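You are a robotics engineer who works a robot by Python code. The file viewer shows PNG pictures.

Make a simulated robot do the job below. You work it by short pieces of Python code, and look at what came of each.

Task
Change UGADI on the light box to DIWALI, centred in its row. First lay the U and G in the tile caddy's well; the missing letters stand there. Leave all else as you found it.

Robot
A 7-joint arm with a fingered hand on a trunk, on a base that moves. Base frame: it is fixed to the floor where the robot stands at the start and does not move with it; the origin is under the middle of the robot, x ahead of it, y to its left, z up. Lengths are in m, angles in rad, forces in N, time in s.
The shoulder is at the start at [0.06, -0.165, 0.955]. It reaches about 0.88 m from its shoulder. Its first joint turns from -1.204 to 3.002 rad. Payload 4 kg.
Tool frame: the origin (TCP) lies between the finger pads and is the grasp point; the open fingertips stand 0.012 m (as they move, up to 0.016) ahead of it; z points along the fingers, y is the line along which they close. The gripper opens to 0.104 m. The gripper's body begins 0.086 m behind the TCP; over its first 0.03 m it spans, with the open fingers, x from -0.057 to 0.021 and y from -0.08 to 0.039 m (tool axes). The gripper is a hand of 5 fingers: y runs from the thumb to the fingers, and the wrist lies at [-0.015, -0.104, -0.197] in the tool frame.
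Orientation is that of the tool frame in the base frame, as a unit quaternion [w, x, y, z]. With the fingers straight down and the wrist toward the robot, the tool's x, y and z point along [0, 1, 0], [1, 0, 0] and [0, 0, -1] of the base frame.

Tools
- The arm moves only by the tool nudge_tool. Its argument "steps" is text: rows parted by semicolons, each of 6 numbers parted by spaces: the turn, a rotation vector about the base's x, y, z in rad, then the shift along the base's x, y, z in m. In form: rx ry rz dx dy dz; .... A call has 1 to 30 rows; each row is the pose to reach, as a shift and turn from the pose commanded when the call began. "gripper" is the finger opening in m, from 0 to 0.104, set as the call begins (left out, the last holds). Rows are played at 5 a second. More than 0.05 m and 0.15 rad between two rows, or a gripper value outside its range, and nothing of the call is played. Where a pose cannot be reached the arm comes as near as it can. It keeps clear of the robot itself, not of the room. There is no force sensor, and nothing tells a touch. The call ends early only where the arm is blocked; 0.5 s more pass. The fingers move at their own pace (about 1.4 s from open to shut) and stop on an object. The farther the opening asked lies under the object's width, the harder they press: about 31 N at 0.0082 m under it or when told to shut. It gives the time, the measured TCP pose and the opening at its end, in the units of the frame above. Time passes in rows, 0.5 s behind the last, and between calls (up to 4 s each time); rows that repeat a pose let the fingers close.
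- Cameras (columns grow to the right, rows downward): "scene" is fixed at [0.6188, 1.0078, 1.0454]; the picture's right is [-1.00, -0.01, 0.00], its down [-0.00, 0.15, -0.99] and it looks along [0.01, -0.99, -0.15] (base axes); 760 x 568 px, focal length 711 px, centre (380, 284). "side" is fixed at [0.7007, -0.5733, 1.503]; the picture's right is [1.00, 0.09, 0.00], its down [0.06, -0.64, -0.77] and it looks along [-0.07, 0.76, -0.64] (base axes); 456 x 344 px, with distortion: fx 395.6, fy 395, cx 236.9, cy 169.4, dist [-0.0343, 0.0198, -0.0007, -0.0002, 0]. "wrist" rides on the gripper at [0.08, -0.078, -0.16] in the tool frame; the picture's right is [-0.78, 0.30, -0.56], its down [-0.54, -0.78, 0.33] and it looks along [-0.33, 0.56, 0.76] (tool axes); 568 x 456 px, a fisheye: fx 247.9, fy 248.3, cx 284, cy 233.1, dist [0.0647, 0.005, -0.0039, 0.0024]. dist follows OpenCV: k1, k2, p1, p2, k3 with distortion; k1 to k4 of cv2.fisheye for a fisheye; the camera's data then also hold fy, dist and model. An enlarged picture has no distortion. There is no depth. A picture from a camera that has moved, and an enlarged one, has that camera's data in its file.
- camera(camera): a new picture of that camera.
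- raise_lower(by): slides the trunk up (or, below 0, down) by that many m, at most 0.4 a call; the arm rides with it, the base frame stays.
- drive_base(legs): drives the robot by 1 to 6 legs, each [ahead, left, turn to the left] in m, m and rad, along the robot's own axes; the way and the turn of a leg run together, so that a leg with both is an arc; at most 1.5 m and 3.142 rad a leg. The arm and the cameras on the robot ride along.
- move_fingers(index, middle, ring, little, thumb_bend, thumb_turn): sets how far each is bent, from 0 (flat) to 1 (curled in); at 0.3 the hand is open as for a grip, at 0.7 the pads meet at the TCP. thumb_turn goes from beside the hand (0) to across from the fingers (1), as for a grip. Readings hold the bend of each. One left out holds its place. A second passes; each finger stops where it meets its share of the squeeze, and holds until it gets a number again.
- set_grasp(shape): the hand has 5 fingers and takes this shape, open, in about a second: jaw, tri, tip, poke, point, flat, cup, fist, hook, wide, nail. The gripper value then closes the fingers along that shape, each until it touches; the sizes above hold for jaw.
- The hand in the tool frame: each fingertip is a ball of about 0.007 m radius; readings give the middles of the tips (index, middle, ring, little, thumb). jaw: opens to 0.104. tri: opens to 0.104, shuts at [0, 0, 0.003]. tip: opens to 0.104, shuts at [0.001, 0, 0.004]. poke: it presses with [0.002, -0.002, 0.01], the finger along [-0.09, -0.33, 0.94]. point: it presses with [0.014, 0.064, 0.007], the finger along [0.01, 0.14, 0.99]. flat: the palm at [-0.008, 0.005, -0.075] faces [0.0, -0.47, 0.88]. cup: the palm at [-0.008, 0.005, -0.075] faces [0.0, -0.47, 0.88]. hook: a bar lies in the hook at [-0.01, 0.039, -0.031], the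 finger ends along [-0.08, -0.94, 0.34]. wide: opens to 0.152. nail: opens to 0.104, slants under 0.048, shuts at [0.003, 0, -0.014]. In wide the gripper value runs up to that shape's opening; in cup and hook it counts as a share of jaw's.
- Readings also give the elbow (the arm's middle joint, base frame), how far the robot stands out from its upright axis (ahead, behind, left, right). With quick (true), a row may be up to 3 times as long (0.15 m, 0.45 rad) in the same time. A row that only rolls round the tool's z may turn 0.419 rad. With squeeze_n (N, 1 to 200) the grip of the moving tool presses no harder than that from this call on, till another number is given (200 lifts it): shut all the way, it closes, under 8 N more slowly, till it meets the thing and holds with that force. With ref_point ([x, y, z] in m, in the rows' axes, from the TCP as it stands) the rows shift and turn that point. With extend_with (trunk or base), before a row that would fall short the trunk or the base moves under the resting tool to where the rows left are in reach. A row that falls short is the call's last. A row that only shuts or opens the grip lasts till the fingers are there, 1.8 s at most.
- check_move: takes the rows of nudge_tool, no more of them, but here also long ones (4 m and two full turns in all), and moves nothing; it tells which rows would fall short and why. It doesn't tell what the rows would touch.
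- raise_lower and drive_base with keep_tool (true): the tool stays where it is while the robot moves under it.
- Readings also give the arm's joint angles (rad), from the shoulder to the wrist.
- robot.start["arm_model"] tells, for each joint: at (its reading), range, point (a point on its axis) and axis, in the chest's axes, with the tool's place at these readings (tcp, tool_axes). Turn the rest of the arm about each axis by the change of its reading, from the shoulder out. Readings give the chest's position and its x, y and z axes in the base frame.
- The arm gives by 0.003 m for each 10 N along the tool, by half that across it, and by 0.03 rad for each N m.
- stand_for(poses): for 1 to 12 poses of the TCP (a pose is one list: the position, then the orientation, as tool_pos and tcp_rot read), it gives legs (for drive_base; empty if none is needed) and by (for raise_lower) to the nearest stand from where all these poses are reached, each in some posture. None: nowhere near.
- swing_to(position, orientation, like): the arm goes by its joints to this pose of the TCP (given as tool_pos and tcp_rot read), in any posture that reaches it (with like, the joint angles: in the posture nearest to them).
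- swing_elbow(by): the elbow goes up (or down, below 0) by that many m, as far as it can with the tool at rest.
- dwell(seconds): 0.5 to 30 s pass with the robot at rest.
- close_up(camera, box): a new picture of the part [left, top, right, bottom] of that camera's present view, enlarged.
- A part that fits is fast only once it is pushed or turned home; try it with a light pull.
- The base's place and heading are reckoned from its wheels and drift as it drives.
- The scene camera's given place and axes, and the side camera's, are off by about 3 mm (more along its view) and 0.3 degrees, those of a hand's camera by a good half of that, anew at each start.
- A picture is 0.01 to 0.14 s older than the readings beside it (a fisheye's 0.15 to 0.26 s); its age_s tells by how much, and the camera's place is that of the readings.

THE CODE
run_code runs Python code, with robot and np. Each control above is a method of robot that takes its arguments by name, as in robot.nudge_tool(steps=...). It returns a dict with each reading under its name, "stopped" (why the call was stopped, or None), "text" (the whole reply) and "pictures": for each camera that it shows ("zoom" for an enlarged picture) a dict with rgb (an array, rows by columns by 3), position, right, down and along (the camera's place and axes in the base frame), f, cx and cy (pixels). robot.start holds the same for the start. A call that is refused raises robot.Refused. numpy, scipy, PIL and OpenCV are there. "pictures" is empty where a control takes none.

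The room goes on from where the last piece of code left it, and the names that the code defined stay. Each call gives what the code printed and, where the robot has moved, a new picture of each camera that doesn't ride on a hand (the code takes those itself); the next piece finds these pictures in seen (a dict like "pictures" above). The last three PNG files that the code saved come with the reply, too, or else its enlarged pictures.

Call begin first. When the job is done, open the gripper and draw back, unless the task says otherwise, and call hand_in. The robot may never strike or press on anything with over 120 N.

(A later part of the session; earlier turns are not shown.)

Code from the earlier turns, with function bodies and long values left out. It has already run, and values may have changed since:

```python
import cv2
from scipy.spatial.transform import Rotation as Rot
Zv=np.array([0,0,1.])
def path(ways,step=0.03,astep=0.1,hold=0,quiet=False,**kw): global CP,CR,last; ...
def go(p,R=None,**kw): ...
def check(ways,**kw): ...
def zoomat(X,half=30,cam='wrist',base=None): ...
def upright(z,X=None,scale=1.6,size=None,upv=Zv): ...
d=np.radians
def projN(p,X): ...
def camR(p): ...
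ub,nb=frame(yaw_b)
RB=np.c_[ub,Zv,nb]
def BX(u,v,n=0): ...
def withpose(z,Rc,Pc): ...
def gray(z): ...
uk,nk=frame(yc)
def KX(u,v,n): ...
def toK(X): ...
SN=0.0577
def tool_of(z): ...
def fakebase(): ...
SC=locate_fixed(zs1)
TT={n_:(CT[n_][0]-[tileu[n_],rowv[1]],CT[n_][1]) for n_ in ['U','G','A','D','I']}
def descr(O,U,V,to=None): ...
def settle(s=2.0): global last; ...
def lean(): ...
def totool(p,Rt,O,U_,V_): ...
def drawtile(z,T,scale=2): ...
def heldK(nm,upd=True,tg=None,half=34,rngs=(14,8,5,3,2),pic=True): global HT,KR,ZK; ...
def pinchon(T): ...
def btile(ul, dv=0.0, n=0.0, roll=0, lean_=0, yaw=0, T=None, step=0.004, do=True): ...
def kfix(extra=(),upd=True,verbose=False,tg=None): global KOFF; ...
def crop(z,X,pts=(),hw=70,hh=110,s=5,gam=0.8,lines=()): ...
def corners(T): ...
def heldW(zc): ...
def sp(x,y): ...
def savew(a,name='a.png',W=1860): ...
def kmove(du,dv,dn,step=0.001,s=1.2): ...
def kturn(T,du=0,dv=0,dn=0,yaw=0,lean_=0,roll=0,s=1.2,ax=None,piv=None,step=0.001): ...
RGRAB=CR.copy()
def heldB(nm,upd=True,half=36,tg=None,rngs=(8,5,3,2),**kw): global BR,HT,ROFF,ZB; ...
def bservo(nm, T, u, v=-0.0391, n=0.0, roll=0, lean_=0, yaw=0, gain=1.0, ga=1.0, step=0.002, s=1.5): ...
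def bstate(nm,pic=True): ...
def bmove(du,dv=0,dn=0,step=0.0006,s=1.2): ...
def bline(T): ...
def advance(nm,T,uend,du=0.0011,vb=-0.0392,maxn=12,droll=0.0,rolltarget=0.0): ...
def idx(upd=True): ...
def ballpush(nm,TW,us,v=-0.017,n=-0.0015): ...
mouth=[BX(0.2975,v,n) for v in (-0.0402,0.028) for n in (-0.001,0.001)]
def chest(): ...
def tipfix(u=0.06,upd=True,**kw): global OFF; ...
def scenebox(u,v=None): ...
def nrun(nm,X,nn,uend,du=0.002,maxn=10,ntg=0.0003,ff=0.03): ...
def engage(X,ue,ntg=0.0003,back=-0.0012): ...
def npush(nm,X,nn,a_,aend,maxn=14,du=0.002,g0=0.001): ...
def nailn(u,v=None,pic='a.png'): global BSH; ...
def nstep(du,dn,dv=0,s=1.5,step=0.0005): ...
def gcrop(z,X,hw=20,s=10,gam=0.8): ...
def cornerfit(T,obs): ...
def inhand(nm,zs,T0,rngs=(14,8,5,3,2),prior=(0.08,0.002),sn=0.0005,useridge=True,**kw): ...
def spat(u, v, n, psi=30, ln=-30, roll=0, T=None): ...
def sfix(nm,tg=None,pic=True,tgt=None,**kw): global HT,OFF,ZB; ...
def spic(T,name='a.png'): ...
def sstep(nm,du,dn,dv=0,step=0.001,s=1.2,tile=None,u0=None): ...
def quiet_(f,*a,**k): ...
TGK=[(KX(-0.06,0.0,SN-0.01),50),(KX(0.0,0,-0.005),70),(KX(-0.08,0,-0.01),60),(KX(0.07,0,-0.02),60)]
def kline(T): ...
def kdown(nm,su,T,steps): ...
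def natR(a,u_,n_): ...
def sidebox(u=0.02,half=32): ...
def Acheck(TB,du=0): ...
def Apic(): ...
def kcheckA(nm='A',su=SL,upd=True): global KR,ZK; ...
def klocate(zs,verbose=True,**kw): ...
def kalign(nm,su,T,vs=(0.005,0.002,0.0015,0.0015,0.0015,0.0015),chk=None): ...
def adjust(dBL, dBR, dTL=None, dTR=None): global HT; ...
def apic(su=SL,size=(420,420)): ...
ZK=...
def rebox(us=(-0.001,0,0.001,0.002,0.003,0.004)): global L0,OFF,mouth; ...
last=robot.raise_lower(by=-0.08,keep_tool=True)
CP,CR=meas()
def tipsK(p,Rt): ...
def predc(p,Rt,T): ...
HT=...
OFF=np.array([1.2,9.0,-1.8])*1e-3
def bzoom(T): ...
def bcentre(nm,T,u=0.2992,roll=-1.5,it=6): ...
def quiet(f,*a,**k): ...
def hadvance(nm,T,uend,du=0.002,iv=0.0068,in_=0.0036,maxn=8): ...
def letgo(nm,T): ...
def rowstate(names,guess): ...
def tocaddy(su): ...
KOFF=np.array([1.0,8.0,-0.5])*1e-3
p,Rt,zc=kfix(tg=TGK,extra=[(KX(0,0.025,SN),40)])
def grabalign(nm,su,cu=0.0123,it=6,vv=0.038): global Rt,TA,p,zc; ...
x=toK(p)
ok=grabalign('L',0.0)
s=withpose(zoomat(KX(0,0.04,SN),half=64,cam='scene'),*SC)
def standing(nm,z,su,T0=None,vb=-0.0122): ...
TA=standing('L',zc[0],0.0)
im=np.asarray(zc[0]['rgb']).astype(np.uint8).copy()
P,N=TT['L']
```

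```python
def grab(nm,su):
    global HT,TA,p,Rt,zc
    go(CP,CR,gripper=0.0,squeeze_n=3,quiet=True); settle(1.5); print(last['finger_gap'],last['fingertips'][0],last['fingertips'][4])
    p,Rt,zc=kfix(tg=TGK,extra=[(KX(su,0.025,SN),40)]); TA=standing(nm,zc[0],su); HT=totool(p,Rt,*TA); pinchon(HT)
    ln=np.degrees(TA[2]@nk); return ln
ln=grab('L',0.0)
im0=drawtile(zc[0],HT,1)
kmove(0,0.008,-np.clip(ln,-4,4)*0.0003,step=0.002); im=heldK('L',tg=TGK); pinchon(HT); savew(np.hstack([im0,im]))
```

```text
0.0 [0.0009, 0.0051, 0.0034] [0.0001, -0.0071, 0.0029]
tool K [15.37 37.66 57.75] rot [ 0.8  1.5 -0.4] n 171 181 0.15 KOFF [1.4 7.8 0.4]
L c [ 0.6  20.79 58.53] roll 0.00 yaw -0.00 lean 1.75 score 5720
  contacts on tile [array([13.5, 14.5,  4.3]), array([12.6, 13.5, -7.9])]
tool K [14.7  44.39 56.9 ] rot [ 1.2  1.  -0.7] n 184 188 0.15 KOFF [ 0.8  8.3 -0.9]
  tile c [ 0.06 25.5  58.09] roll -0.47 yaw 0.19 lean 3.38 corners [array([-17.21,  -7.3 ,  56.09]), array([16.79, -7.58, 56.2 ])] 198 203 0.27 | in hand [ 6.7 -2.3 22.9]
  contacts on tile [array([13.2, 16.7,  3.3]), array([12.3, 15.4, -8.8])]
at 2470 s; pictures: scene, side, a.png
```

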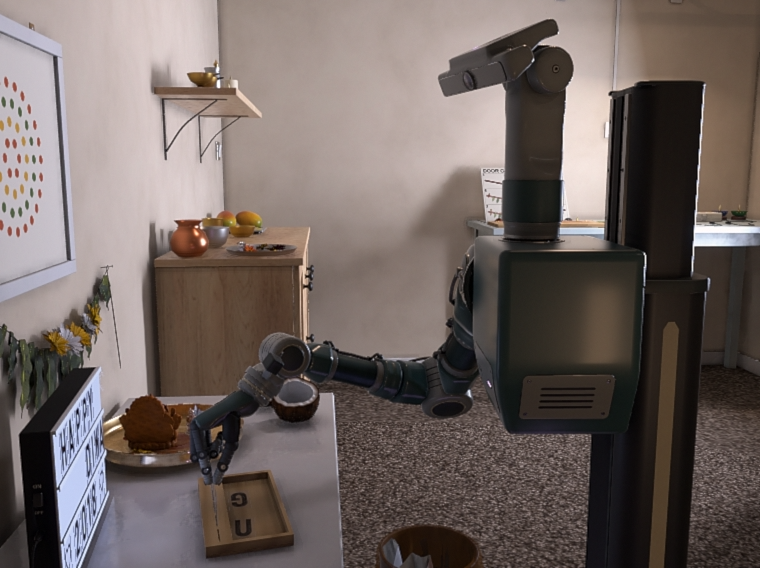

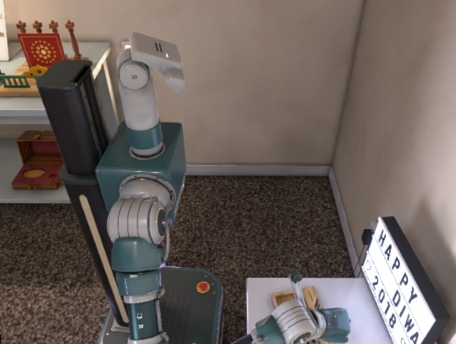

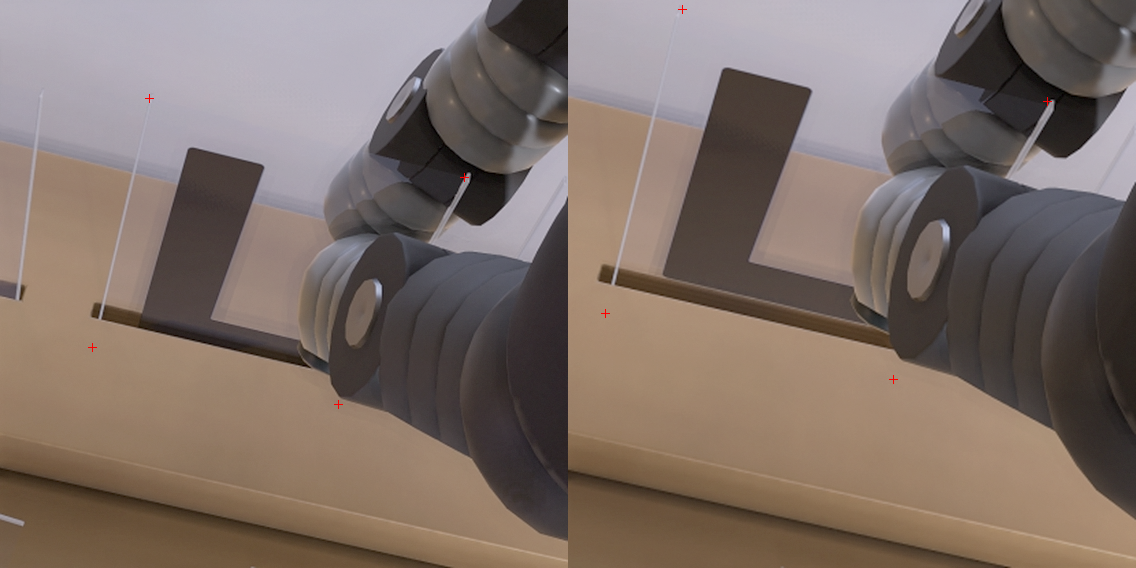

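```python
kmove(0,0.014,0,step=0.003); im=heldK('L',tg=TGK); pinchon(HT)
s=withpose(zoomat(KX(0,0.04,SN),half=64,cam='scene'),*SC); s['cx']-=1.5; s['cy']+=0.75
T=heldW(ZK)
savew(np.hstack([drawtile(ZK[0],HT,2),crop(s,KX(0,0.035,SN),[corners(T)],hw=70,hh=142,s=4)]))
```

```text
tool K [15.24 58.17 56.84] rot [ 1.5  3.1 -0.7] n 222 245 0.26 KOFF [ 0.9  7.8 -1.1]
  tile c [ 0.78 38.41 58.54] roll 0.28 yaw -3.01 lean 1.18 corners [array([-16.07,   5.33,  58.76]), array([17.88,  5.5 , 56.97])] 159 166 0.23 | in hand [ 6.2 -1.8 23.7]
  contacts on tile [array([13. , 17.3,  4.2]), array([12.8, 16.4, -8. ])]
at 2473 s; pictures: scene, side, a.png
```

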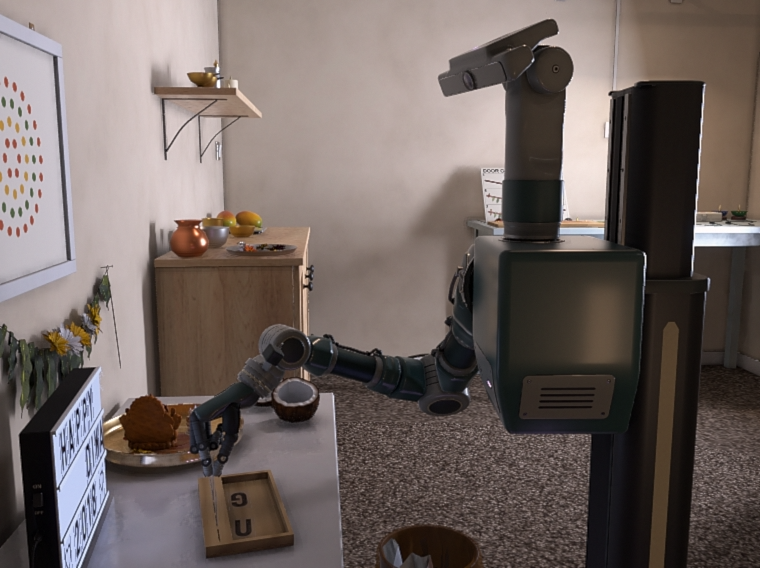

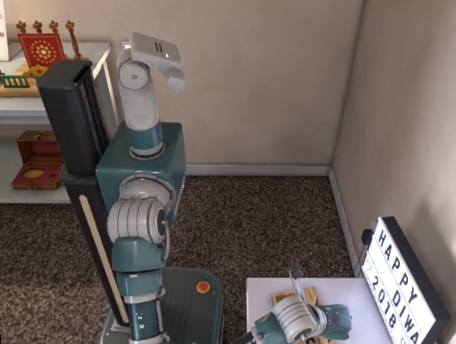

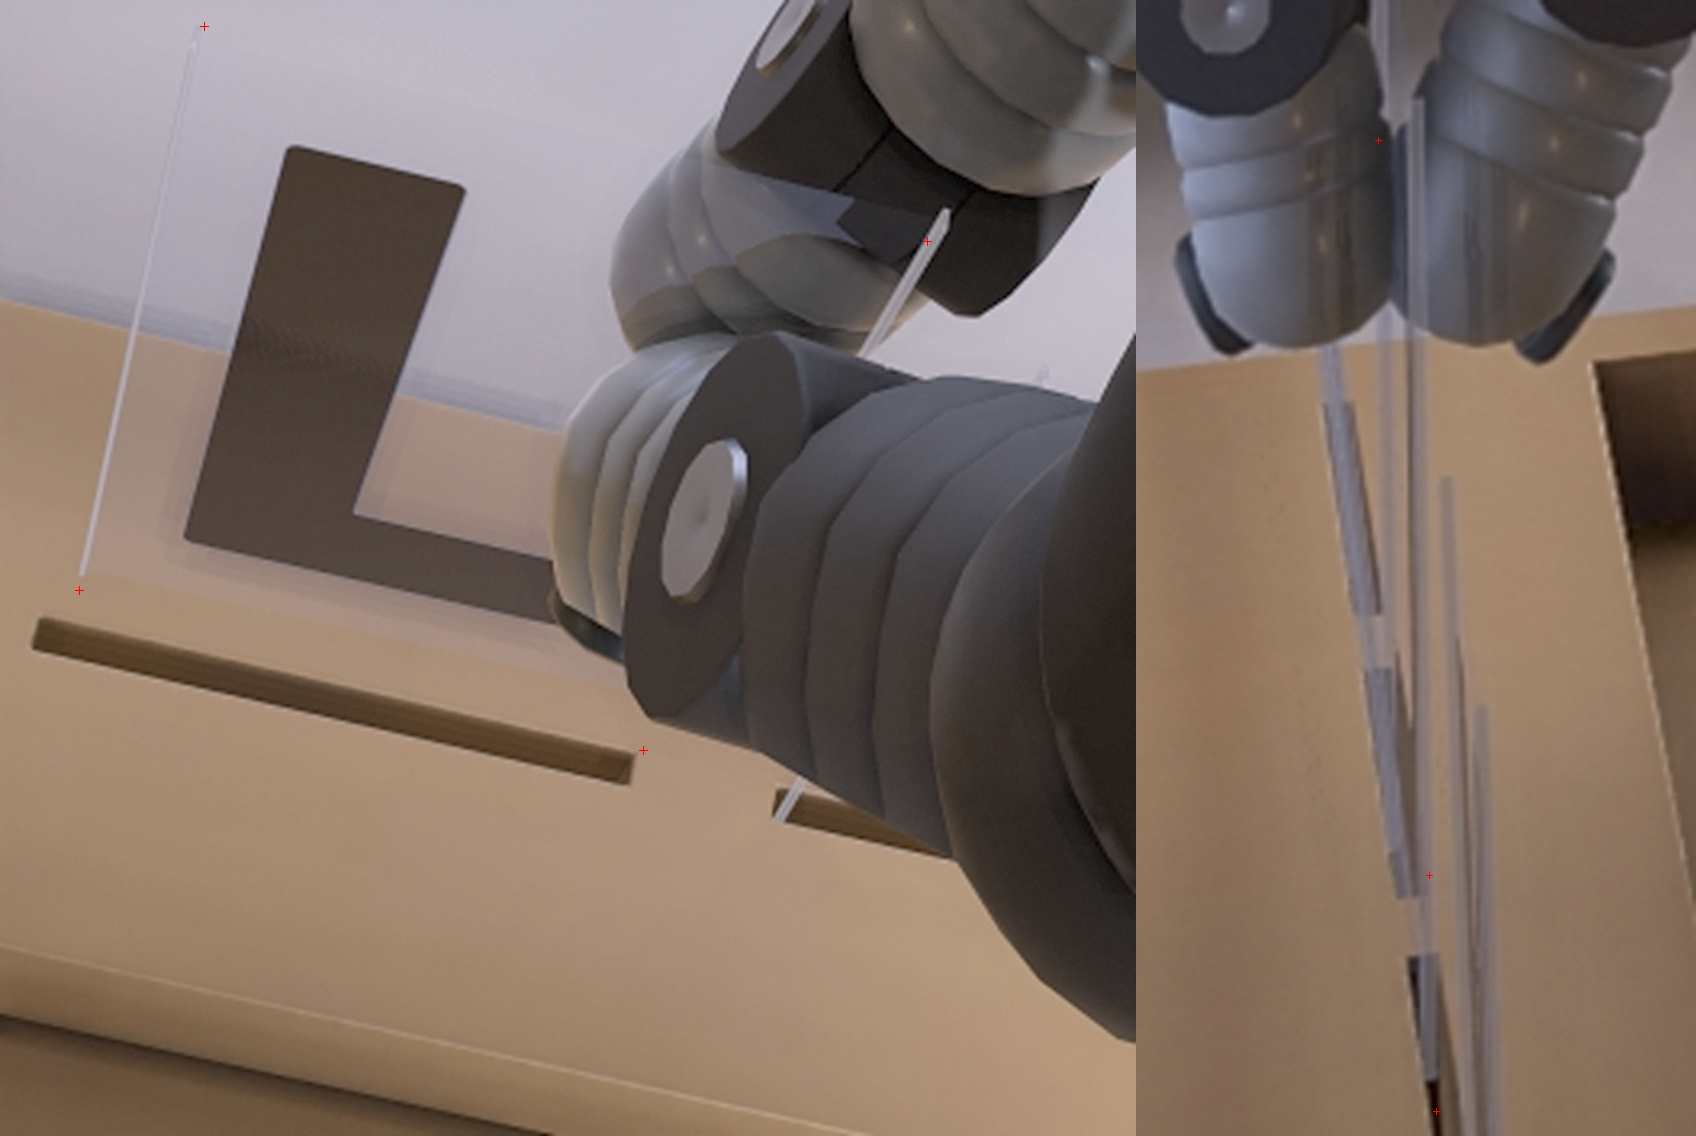

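```python
def multihand(nm,z,T0,leans=(-3,0,3),yaws=(-2,0,2),dvs=(0,)):
    O0,U0,V0=T0; N0=np.cross(V0,U0); ft=np.array(last['fingertips']); PP=(ft[0]+ft[4])/2+0.0024*N0*np.sign(N0[1]); best_=None
    for l in leans:
        for y in yaws:
            for dv in dvs:
                Rm=Rot.from_rotvec(d(l)*U0+d(y)*V0).as_matrix(); T=(PP+Rm@(O0+dv*V0-PP),Rm@U0,Rm@V0)
                try: T,inf=inhand(nm,[z],T,prior=(0.08,0.003))
                except RuntimeError: continue
                if best_ is None or inf['n']>best_[1]['n']: best_=(T,inf)
    return best_
p,Rt=tool_of(ZK[0]); Tn=totool(p,Rt,KX(0.0006,0.0413,SN),uk,Zv)
HT,inf=multihand('L',ZK[0],Tn); print(inf['n'],inf['of'],inf['rms'],inf['nr']); pinchon(HT); T=heldW(ZK); print(descr(*T,toK))
savew(np.hstack([drawtile(ZK[0],HT,2),crop(s,KX(0,0.035,SN),[corners(T)],hw=70,hh=142,s=4)]))
```

```text
223 223 0.11203257650105206 14
  contacts on tile [array([13.3, 15.1,  3.7]), array([12.3, 14.7, -8.5])]
c [ 0.78 40.42 58.86] roll 0.28 yaw 0.23 lean -0.84
at 2473 s; pictures: a.png
```

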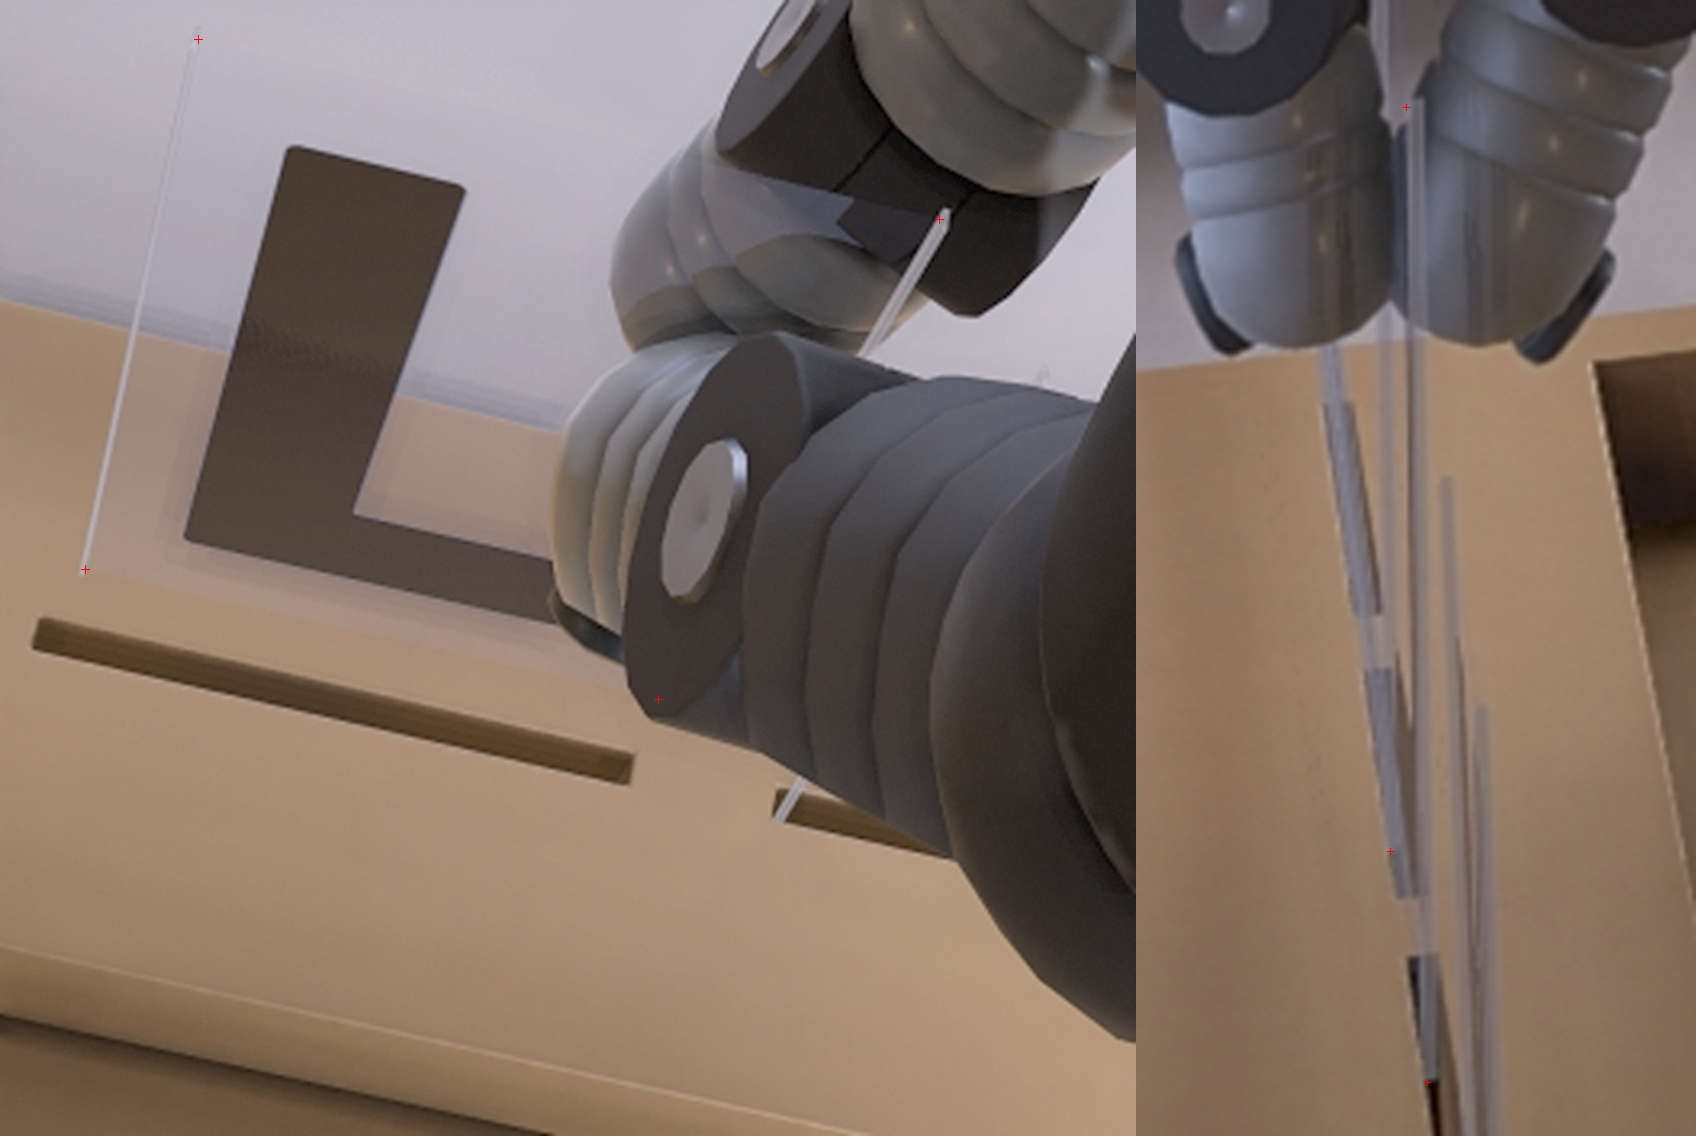

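```python
def tobox(nm):
    global OFF
    kmove(0,0.075,0,step=0.008,s=0.5)
    OFF=RB@np.array([-8.5,-2.3,3.5])*1e-3
    p_,R_=btile(0.305,0.04,-0.07,do=False); print(check([(p_,R_)])[:30]); go(p_,R_,step=0.008,astep=0.03,quiet=True); settle(1.0)
    T=heldB(nm); btile(0.306,0.004,-0.03); settle(1.0); T=heldB(nm)
    btile(0.306,0.001,0.0,step=0.003); settle(1.2); T=bstate(nm,pic=False); return T
BB=np.zeros(3); T=tobox('L')
def bzoom2(T):
    s,sh,info=scenebox(0.2975); cs=corners(T)
    a=crop(s,BX(0.305,-0.032,0),[cs,mouth],hw=35,hh=50,s=8,gam=0.7); a0=crop(s,BX(0.325,0.022,0),[cs,mouth],hw=35,hh=50,s=8,gam=0.7)
    z=withpose(zoomat(BX(0.310,-0.002,0)-OFF,half=32,base=fakebase()),camR(ZB[0]),ZB[0]['position'])
    v=upright(z,BX(0.315,-0.002,0),scale=1.7,size=(700,800)); c=(255*(v['rgb']/255.)**0.8).astype(np.uint8).copy()
    for P_,col in ((cs,(255,0,0)),(mouth,(0,255,0))):
        for q in projN(v,np.array(P_)): cv2.drawMarker(c,(int(round(q[0])),int(round(q[1]))),col,cv2.MARKER_CROSS,7,1)
    savew(np.hstack([a0,a,c]))
bzoom2(T)
```

```text
every row is in reach
fingerti
pinch [334.27  47.88 -73.57] off [-9.1 -2.7  1.8] index [334.7  48.6 -68. ] thumb [333.8  48.3 -80.2] rot [-4.  7.  1.]
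  tile c [321.42  33.99 -71.89] roll 0.05 yaw 0.30 lean -0.11 left corners [array([304.45,   0.97, -71.92]), array([304.39,  66.97, -72.04])] 217 218 0.09 | in hand [ 7.2 -1.4 21.4]
pinch [335.99  12.36 -30.67] off [-8.9 -2.1  2.9] index [336.4  13.1 -25.1] thumb [335.4  12.7 -37.3] rot [-0.  1.  1.]
  tile c [323.14  -1.47 -28.91] roll -0.02 yaw -0.16 lean -0.06 left corners [array([306.13, -34.46, -28.83]), array([306.15,  31.54, -28.9 ])] 224 225 0.11 | in hand [ 7.2 -1.4 21.3]
pinch [335.68   8.44  -0.35] off [-9.1 -2.4  4.2] index [336.1   9.2   5.2] thumb [335.1   8.8  -7. ] rot [1. 2. 1.]
  tile c [322.84  -5.42   1.46] roll 0.00 yaw -0.17 lean -0.13 left corners [array([305.84, -38.42,   1.59]), array([305.84,  27.58,   1.43])] 225 226 0.11 | in hand [ 7.2 -1.3 21.4]
  TRUE c [322.84  -5.42   1.46] roll 0.00 yaw -0.17 lean -0.13 [array([305.84, -38.42,   1.59]), array([305.84,  27.58,   1.43])] read-cmd [-1.5 -1.2  1.8]
at 2490 s; pictures: scene, side, a.png
```

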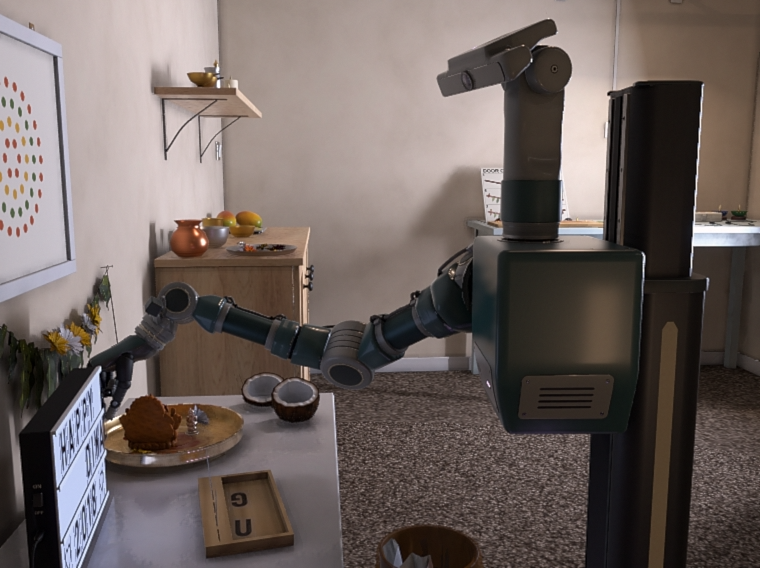

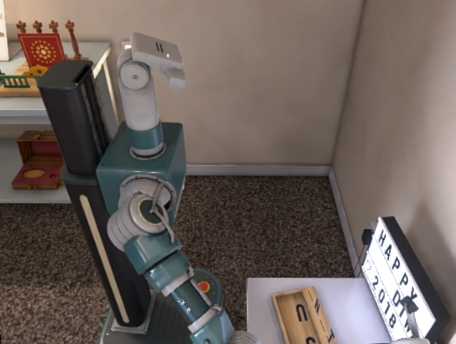

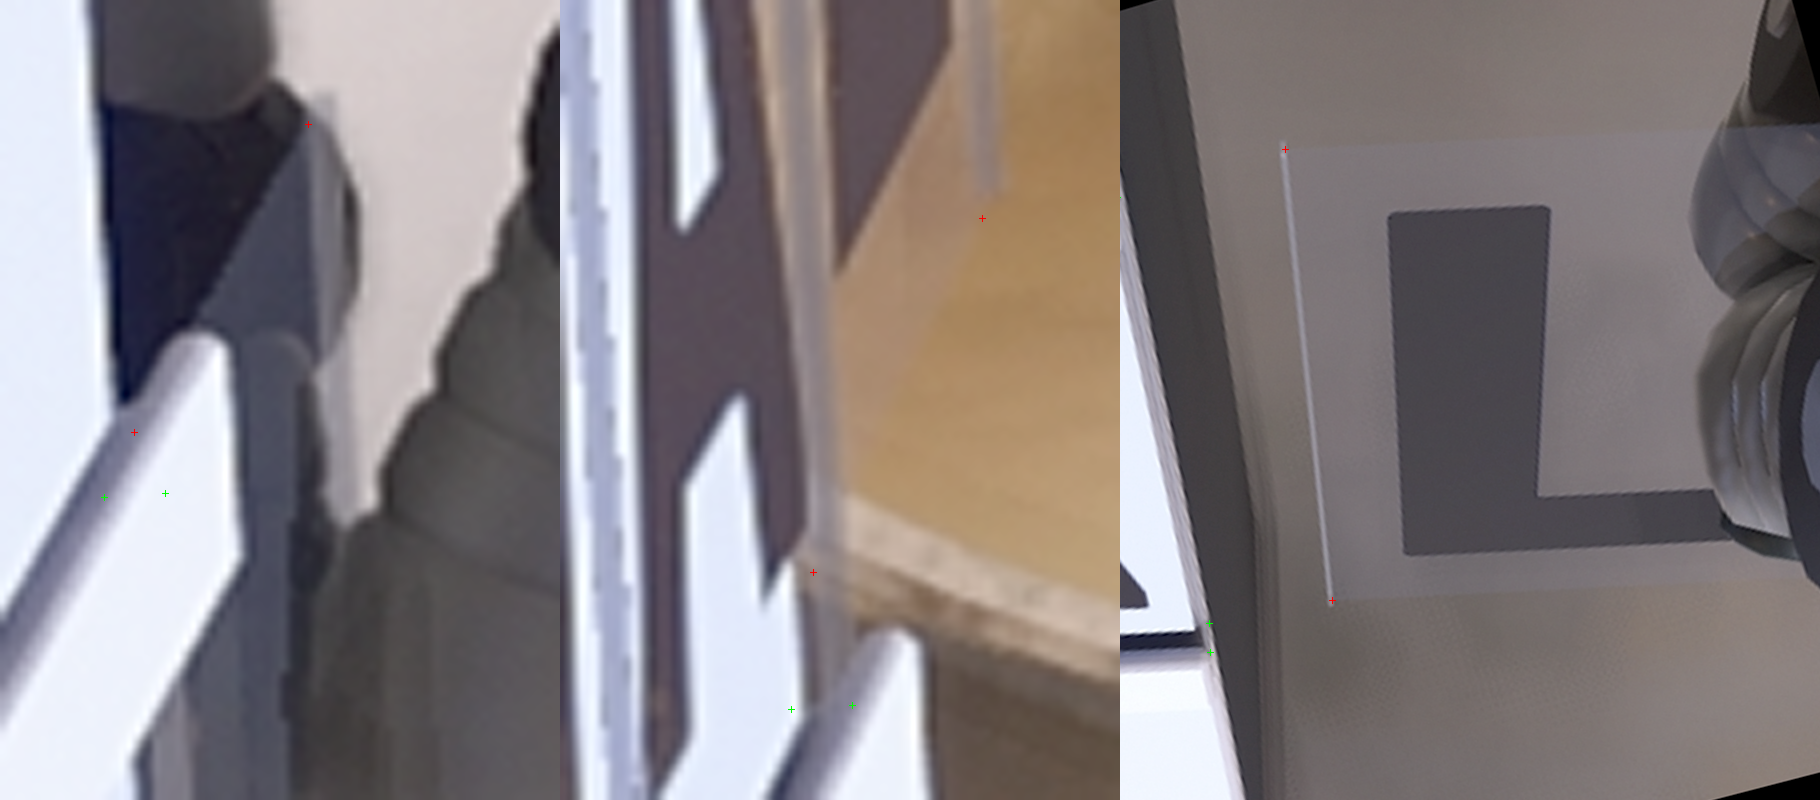

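```python
BB=np.array([0,0.0008,-0.00038]); T=quiet(bstate,'L',pic=False); print(bline(T))
bservo('L',T,0.302,roll=-1.5,gain=0.8); T=quiet(bstate,'L',pic=False); print(bline(T))
T,ok=bcentre('L',T,u=0.2995); print(ok); bzoom(T)
```

```text
low [305.87 -37.61   1.2 ] top [305.86  28.39   1.04] roll 0.00 yaw -0.17 | hand [ 7.2 -1.3 21.4] off [-9.1 -2.4  4.2]
low [302.85 -39.03  -0.19] top [304.22  26.96   0.05] roll -1.19 yaw -0.19 | hand [ 7.1 -1.3 21.4] off [-8.5 -2.4  3.9]
low [299.31 -39.4    0.01] top [301.31  26.56   0.12] roll -1.74 yaw 0.27 | hand [ 7.1 -1.2 21.5] off [-8.4 -2.8  4.1]
True
scene shift [ 1.66 -0.48  0.32] 993 994
at 2494 s; pictures: scene, side, a.png
```

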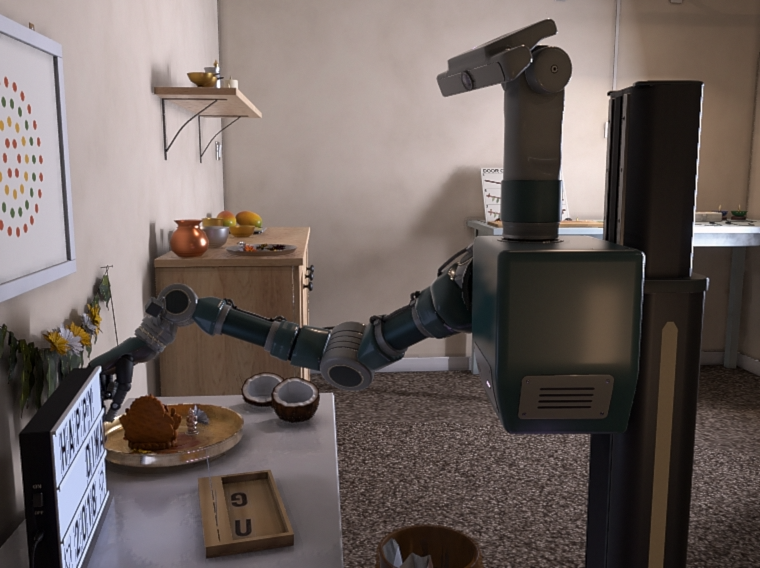

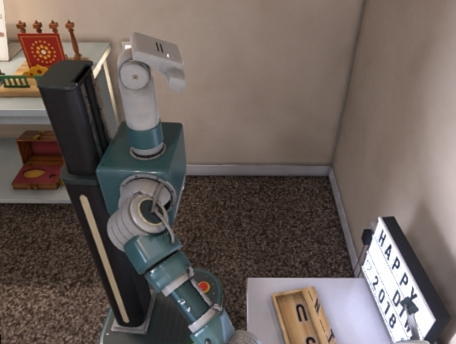

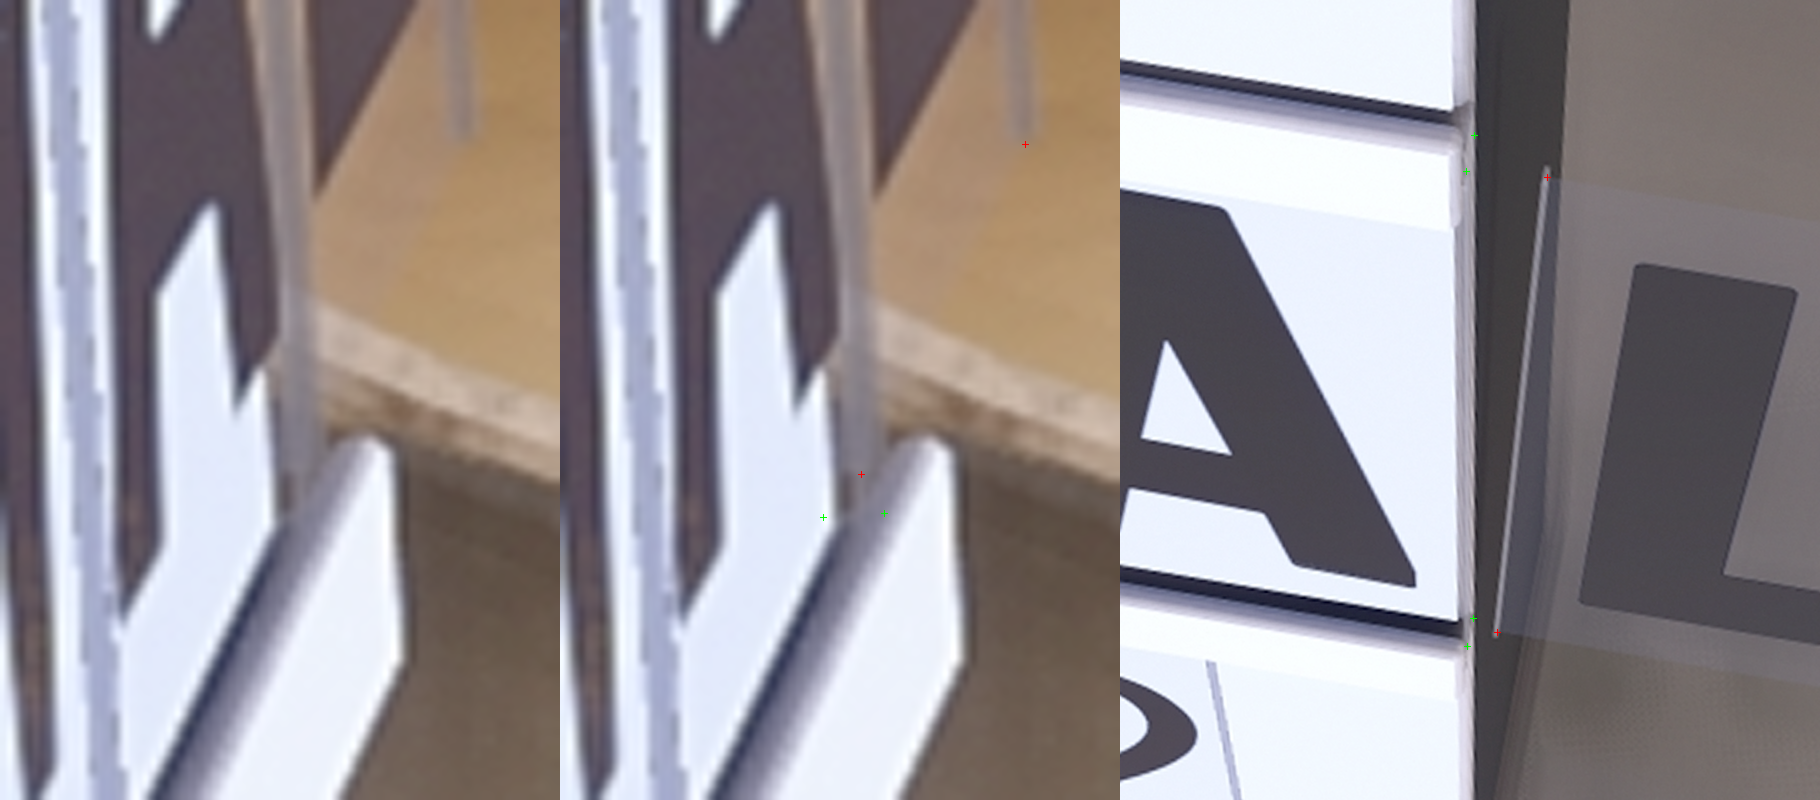

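```python
T=advance('L',T,0.2935); print('lean',lean())
```

```text
0 low [297.82 -39.14   0.15] top [299.78  26.83   0.2 ] roll -1.71 yaw 0.28 | hand [ 7.1 -1.2 21.5] off [-8.8 -2.7  4.2]
1 low [296.86 -39.23  -0.68] top [298.08  26.76  -0.75] roll -1.05 yaw 0.33 | hand [ 7.  -1.2 21.4] off [-9.2 -2.6  3.5]
2 low [296.59 -39.13  -0.75] top [297.83  26.86  -0.92] roll -1.07 yaw 0.32 | hand [ 7.  -1.3 21.3] off [-8.3 -2.6  3.1]
3 low [294.97 -39.72   0.02] top [296.55  26.27   0.15] roll -1.37 yaw 0.61 | hand [ 7.1 -1.4 21.3] off [-8.6 -3.2  3.9]
4 low [293.97 -39.11  -0.6 ] top [295.54  26.87  -0.97] roll -1.37 yaw 0.29 | hand [ 7.1 -1.2 21.3] off [-8.5 -2.9  2.8]
5 low [293.66 -39.1   -0.7 ] top [294.84  26.89  -1.01] roll -1.02 yaw 0.15 | hand [ 7.  -1.2 21.3] off [-8.6 -2.7  2.4]
lean 0.12
at 2505 s; pictures: scene, side, a.png
```

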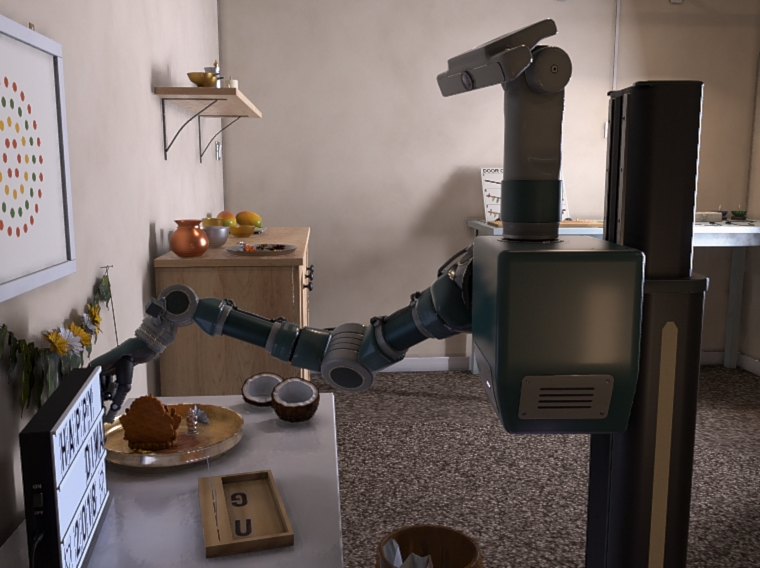

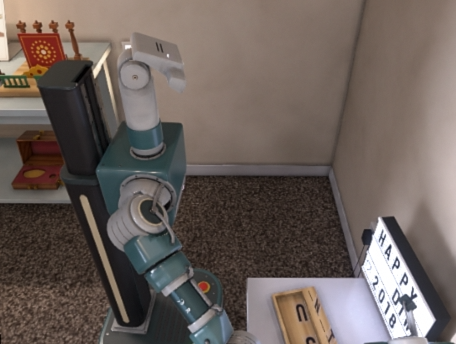

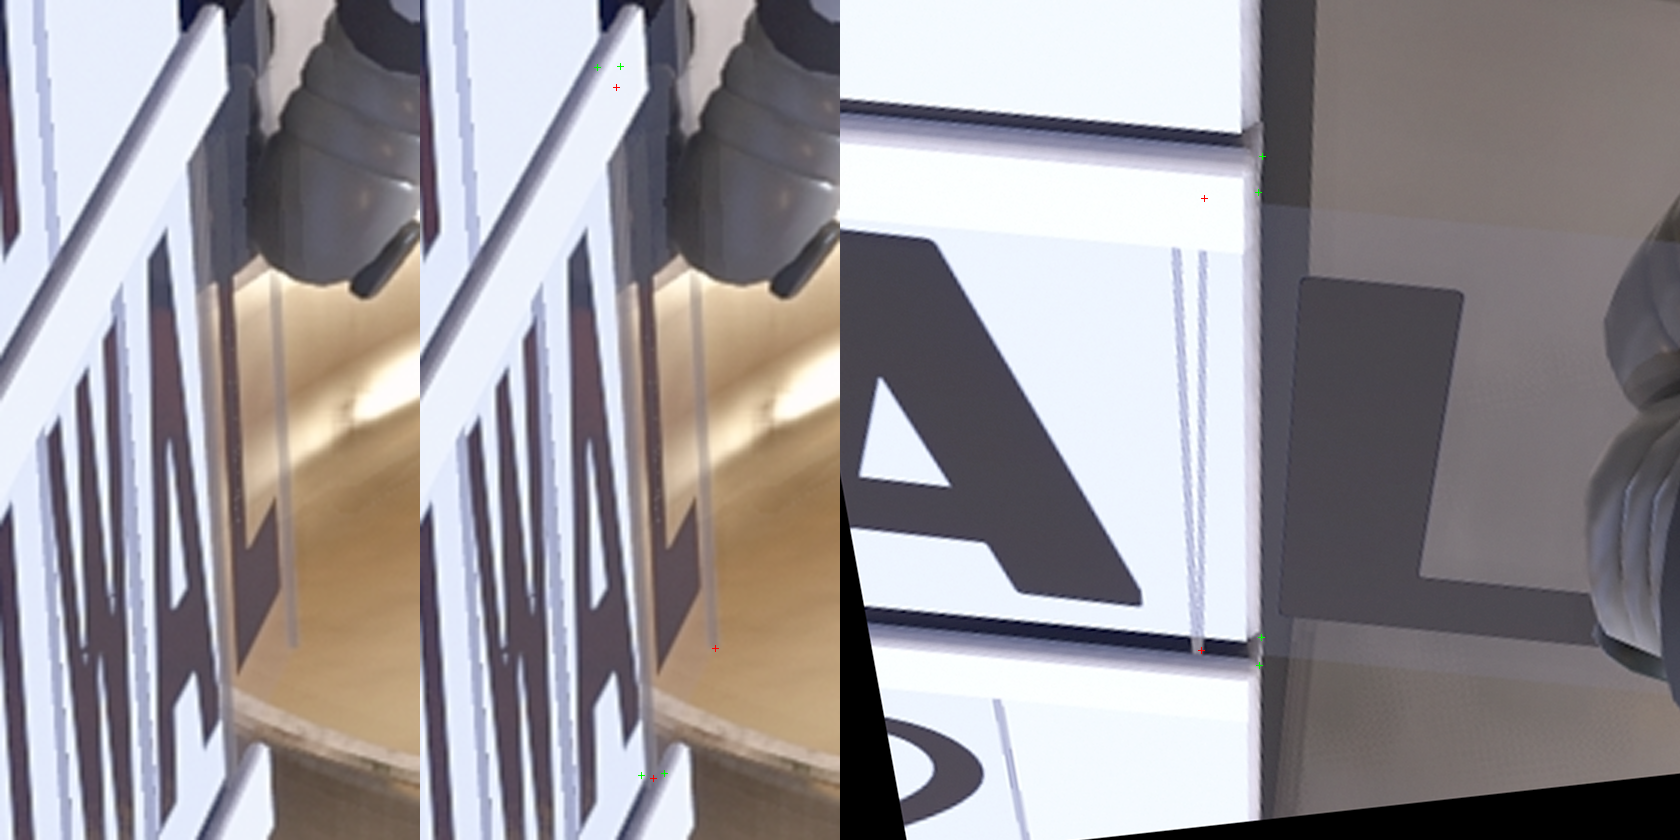

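```python
pinchon(HT)
kturn(T,-0.001,0,0.0005,roll=0.8,ax=(ub,nb),piv=corners(HT)[0],s=1.2); T=quiet(bstate,'L',pic=False); print(bline(T)); x=idx()
T=hadvance('L',T,0.287,iv=0.0081,in_=0.0039); print('lean',lean())
```

```text
contacts on tile [array([13.3, 14.4,  3.9]), array([12.3, 14.2, -8.3])]
low [292.48 -38.28  -0.18] top [292.31  27.71  -0.89] roll 0.15 yaw 0.37 | hand [ 7.  -1.3 21.3] off [-9.1 -1.7  2.3]
  index [322.62   8.41   3.83] thumb [321.7   8.1  -8.4] off [-9.1 -1.7  2.3]
0 low [290.1  -38.83  -0.08] top [289.13  27.16   0.12] roll 0.84 yaw 1.92 | hand [ 6.6 -1.7 21.8] off [-10.   -1.3   3.7] idx [319.7   8.7   5.3]
1 low [288.17 -39.41   0.04] top [288.    26.59  -0.44] roll 0.15 yaw 0.95 | hand [ 6.8 -1.3 21.8] off [-9.4 -1.9  3.2] idx [318.3   7.8   4.4]
2 low [287.81 -39.4    0.07] top [287.74  26.59  -0.56] roll 0.07 yaw 0.85 | hand [ 6.8 -1.3 21.8] off [-8.6 -2.1  3.3] idx [318.    7.8   4.3]
3 low [286.6  -39.    -0.05] top [286.56  26.99  -0.77] roll 0.03 yaw 0.02 | hand [ 6.9 -1.1 21.8] off [-9.  -1.8  2.8] idx [316.8   8.2   3.6]
lean 0.13
at 2516 s; pictures: scene, side, a.png
```

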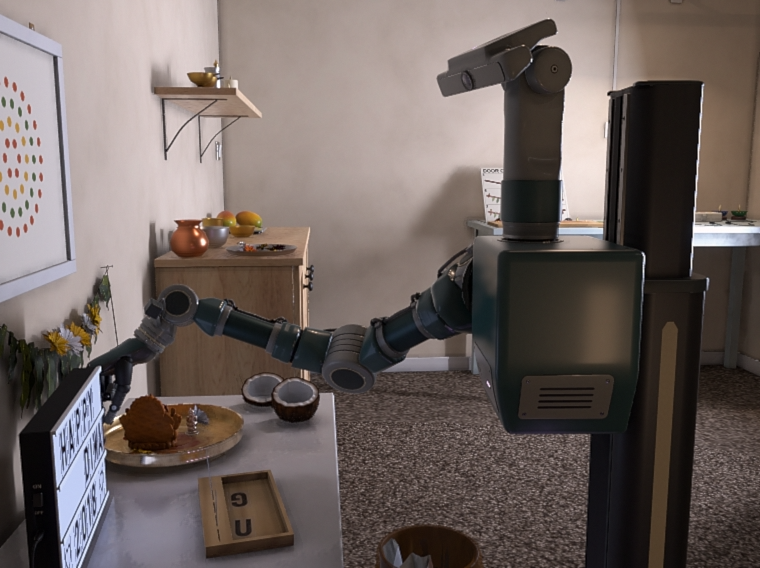

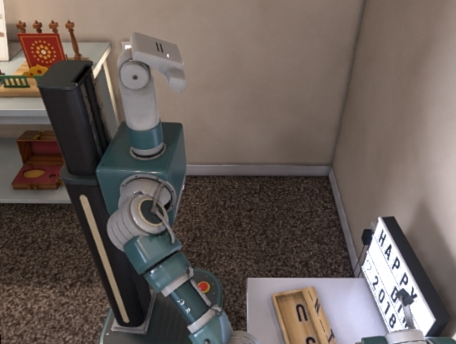

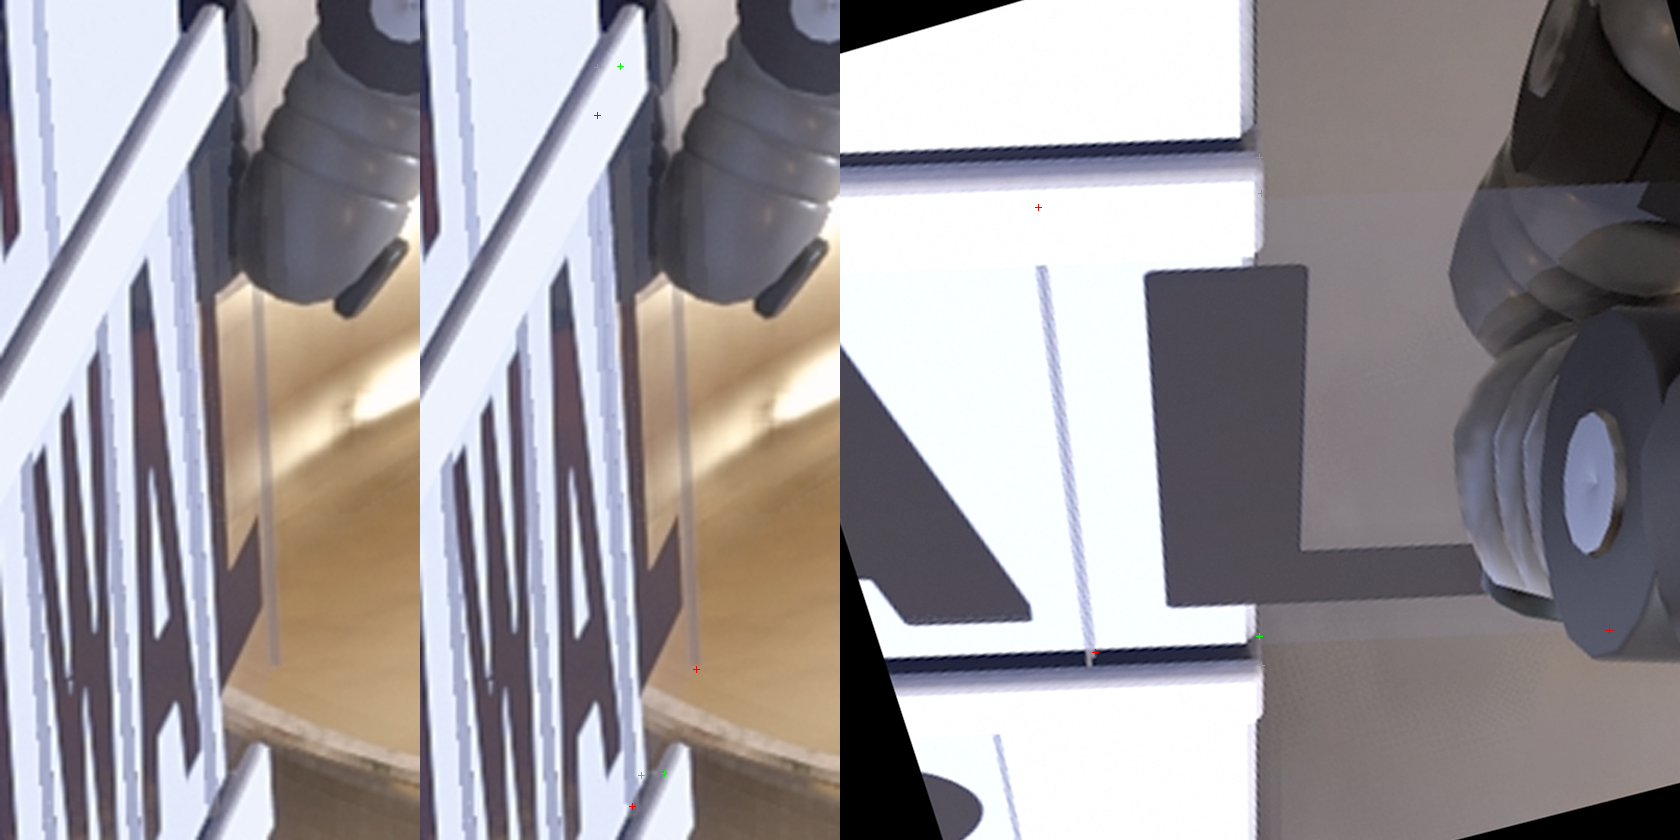

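```python
T=hadvance('L',T,0.2772,du=0.0022,iv=0.0081,in_=0.0039); print('lean',lean())
```

```text
0 low [284.98 -38.87   0.16] top [283.93  27.12  -0.68] roll 0.91 yaw 0.14 | hand [ 6.6 -1.1 21.8] off [-9.2 -1.3  3. ] idx [314.5   8.7   3.9]
1 low [283.35 -40.8    0.82] top [281.97  25.18   0.49] roll 1.20 yaw 0.47 | hand [ 5.8 -1.  23.6] off [-8.8 -1.   3.8] idx [312.6   8.7   4.7]
2 low [280.74 -40.72   0.58] top [279.89  25.27   0.53] roll 0.74 yaw 0.39 | hand [ 6.2 -1.  23.1] off [-8.8 -1.3  4.1] idx [310.4   8.    4.6]
3 low [277.81 -39.65   0.03] top [277.41  26.35   0.  ] roll 0.35 yaw -1.18 | hand [ 6.5 -0.7 22.6] off [-9.2 -0.9  3.1] idx [307.8   8.5   3.3]
4 low [277.18 -40.24  -0.1 ] top [277.16  25.76  -0.01] roll 0.02 yaw -1.25 | hand [ 6.7 -0.8 22.4] off [-9.2 -1.7  2.8] idx [307.4   7.5   3.3]
lean 0.12
at 2526 s; pictures: scene, side, a.png
```

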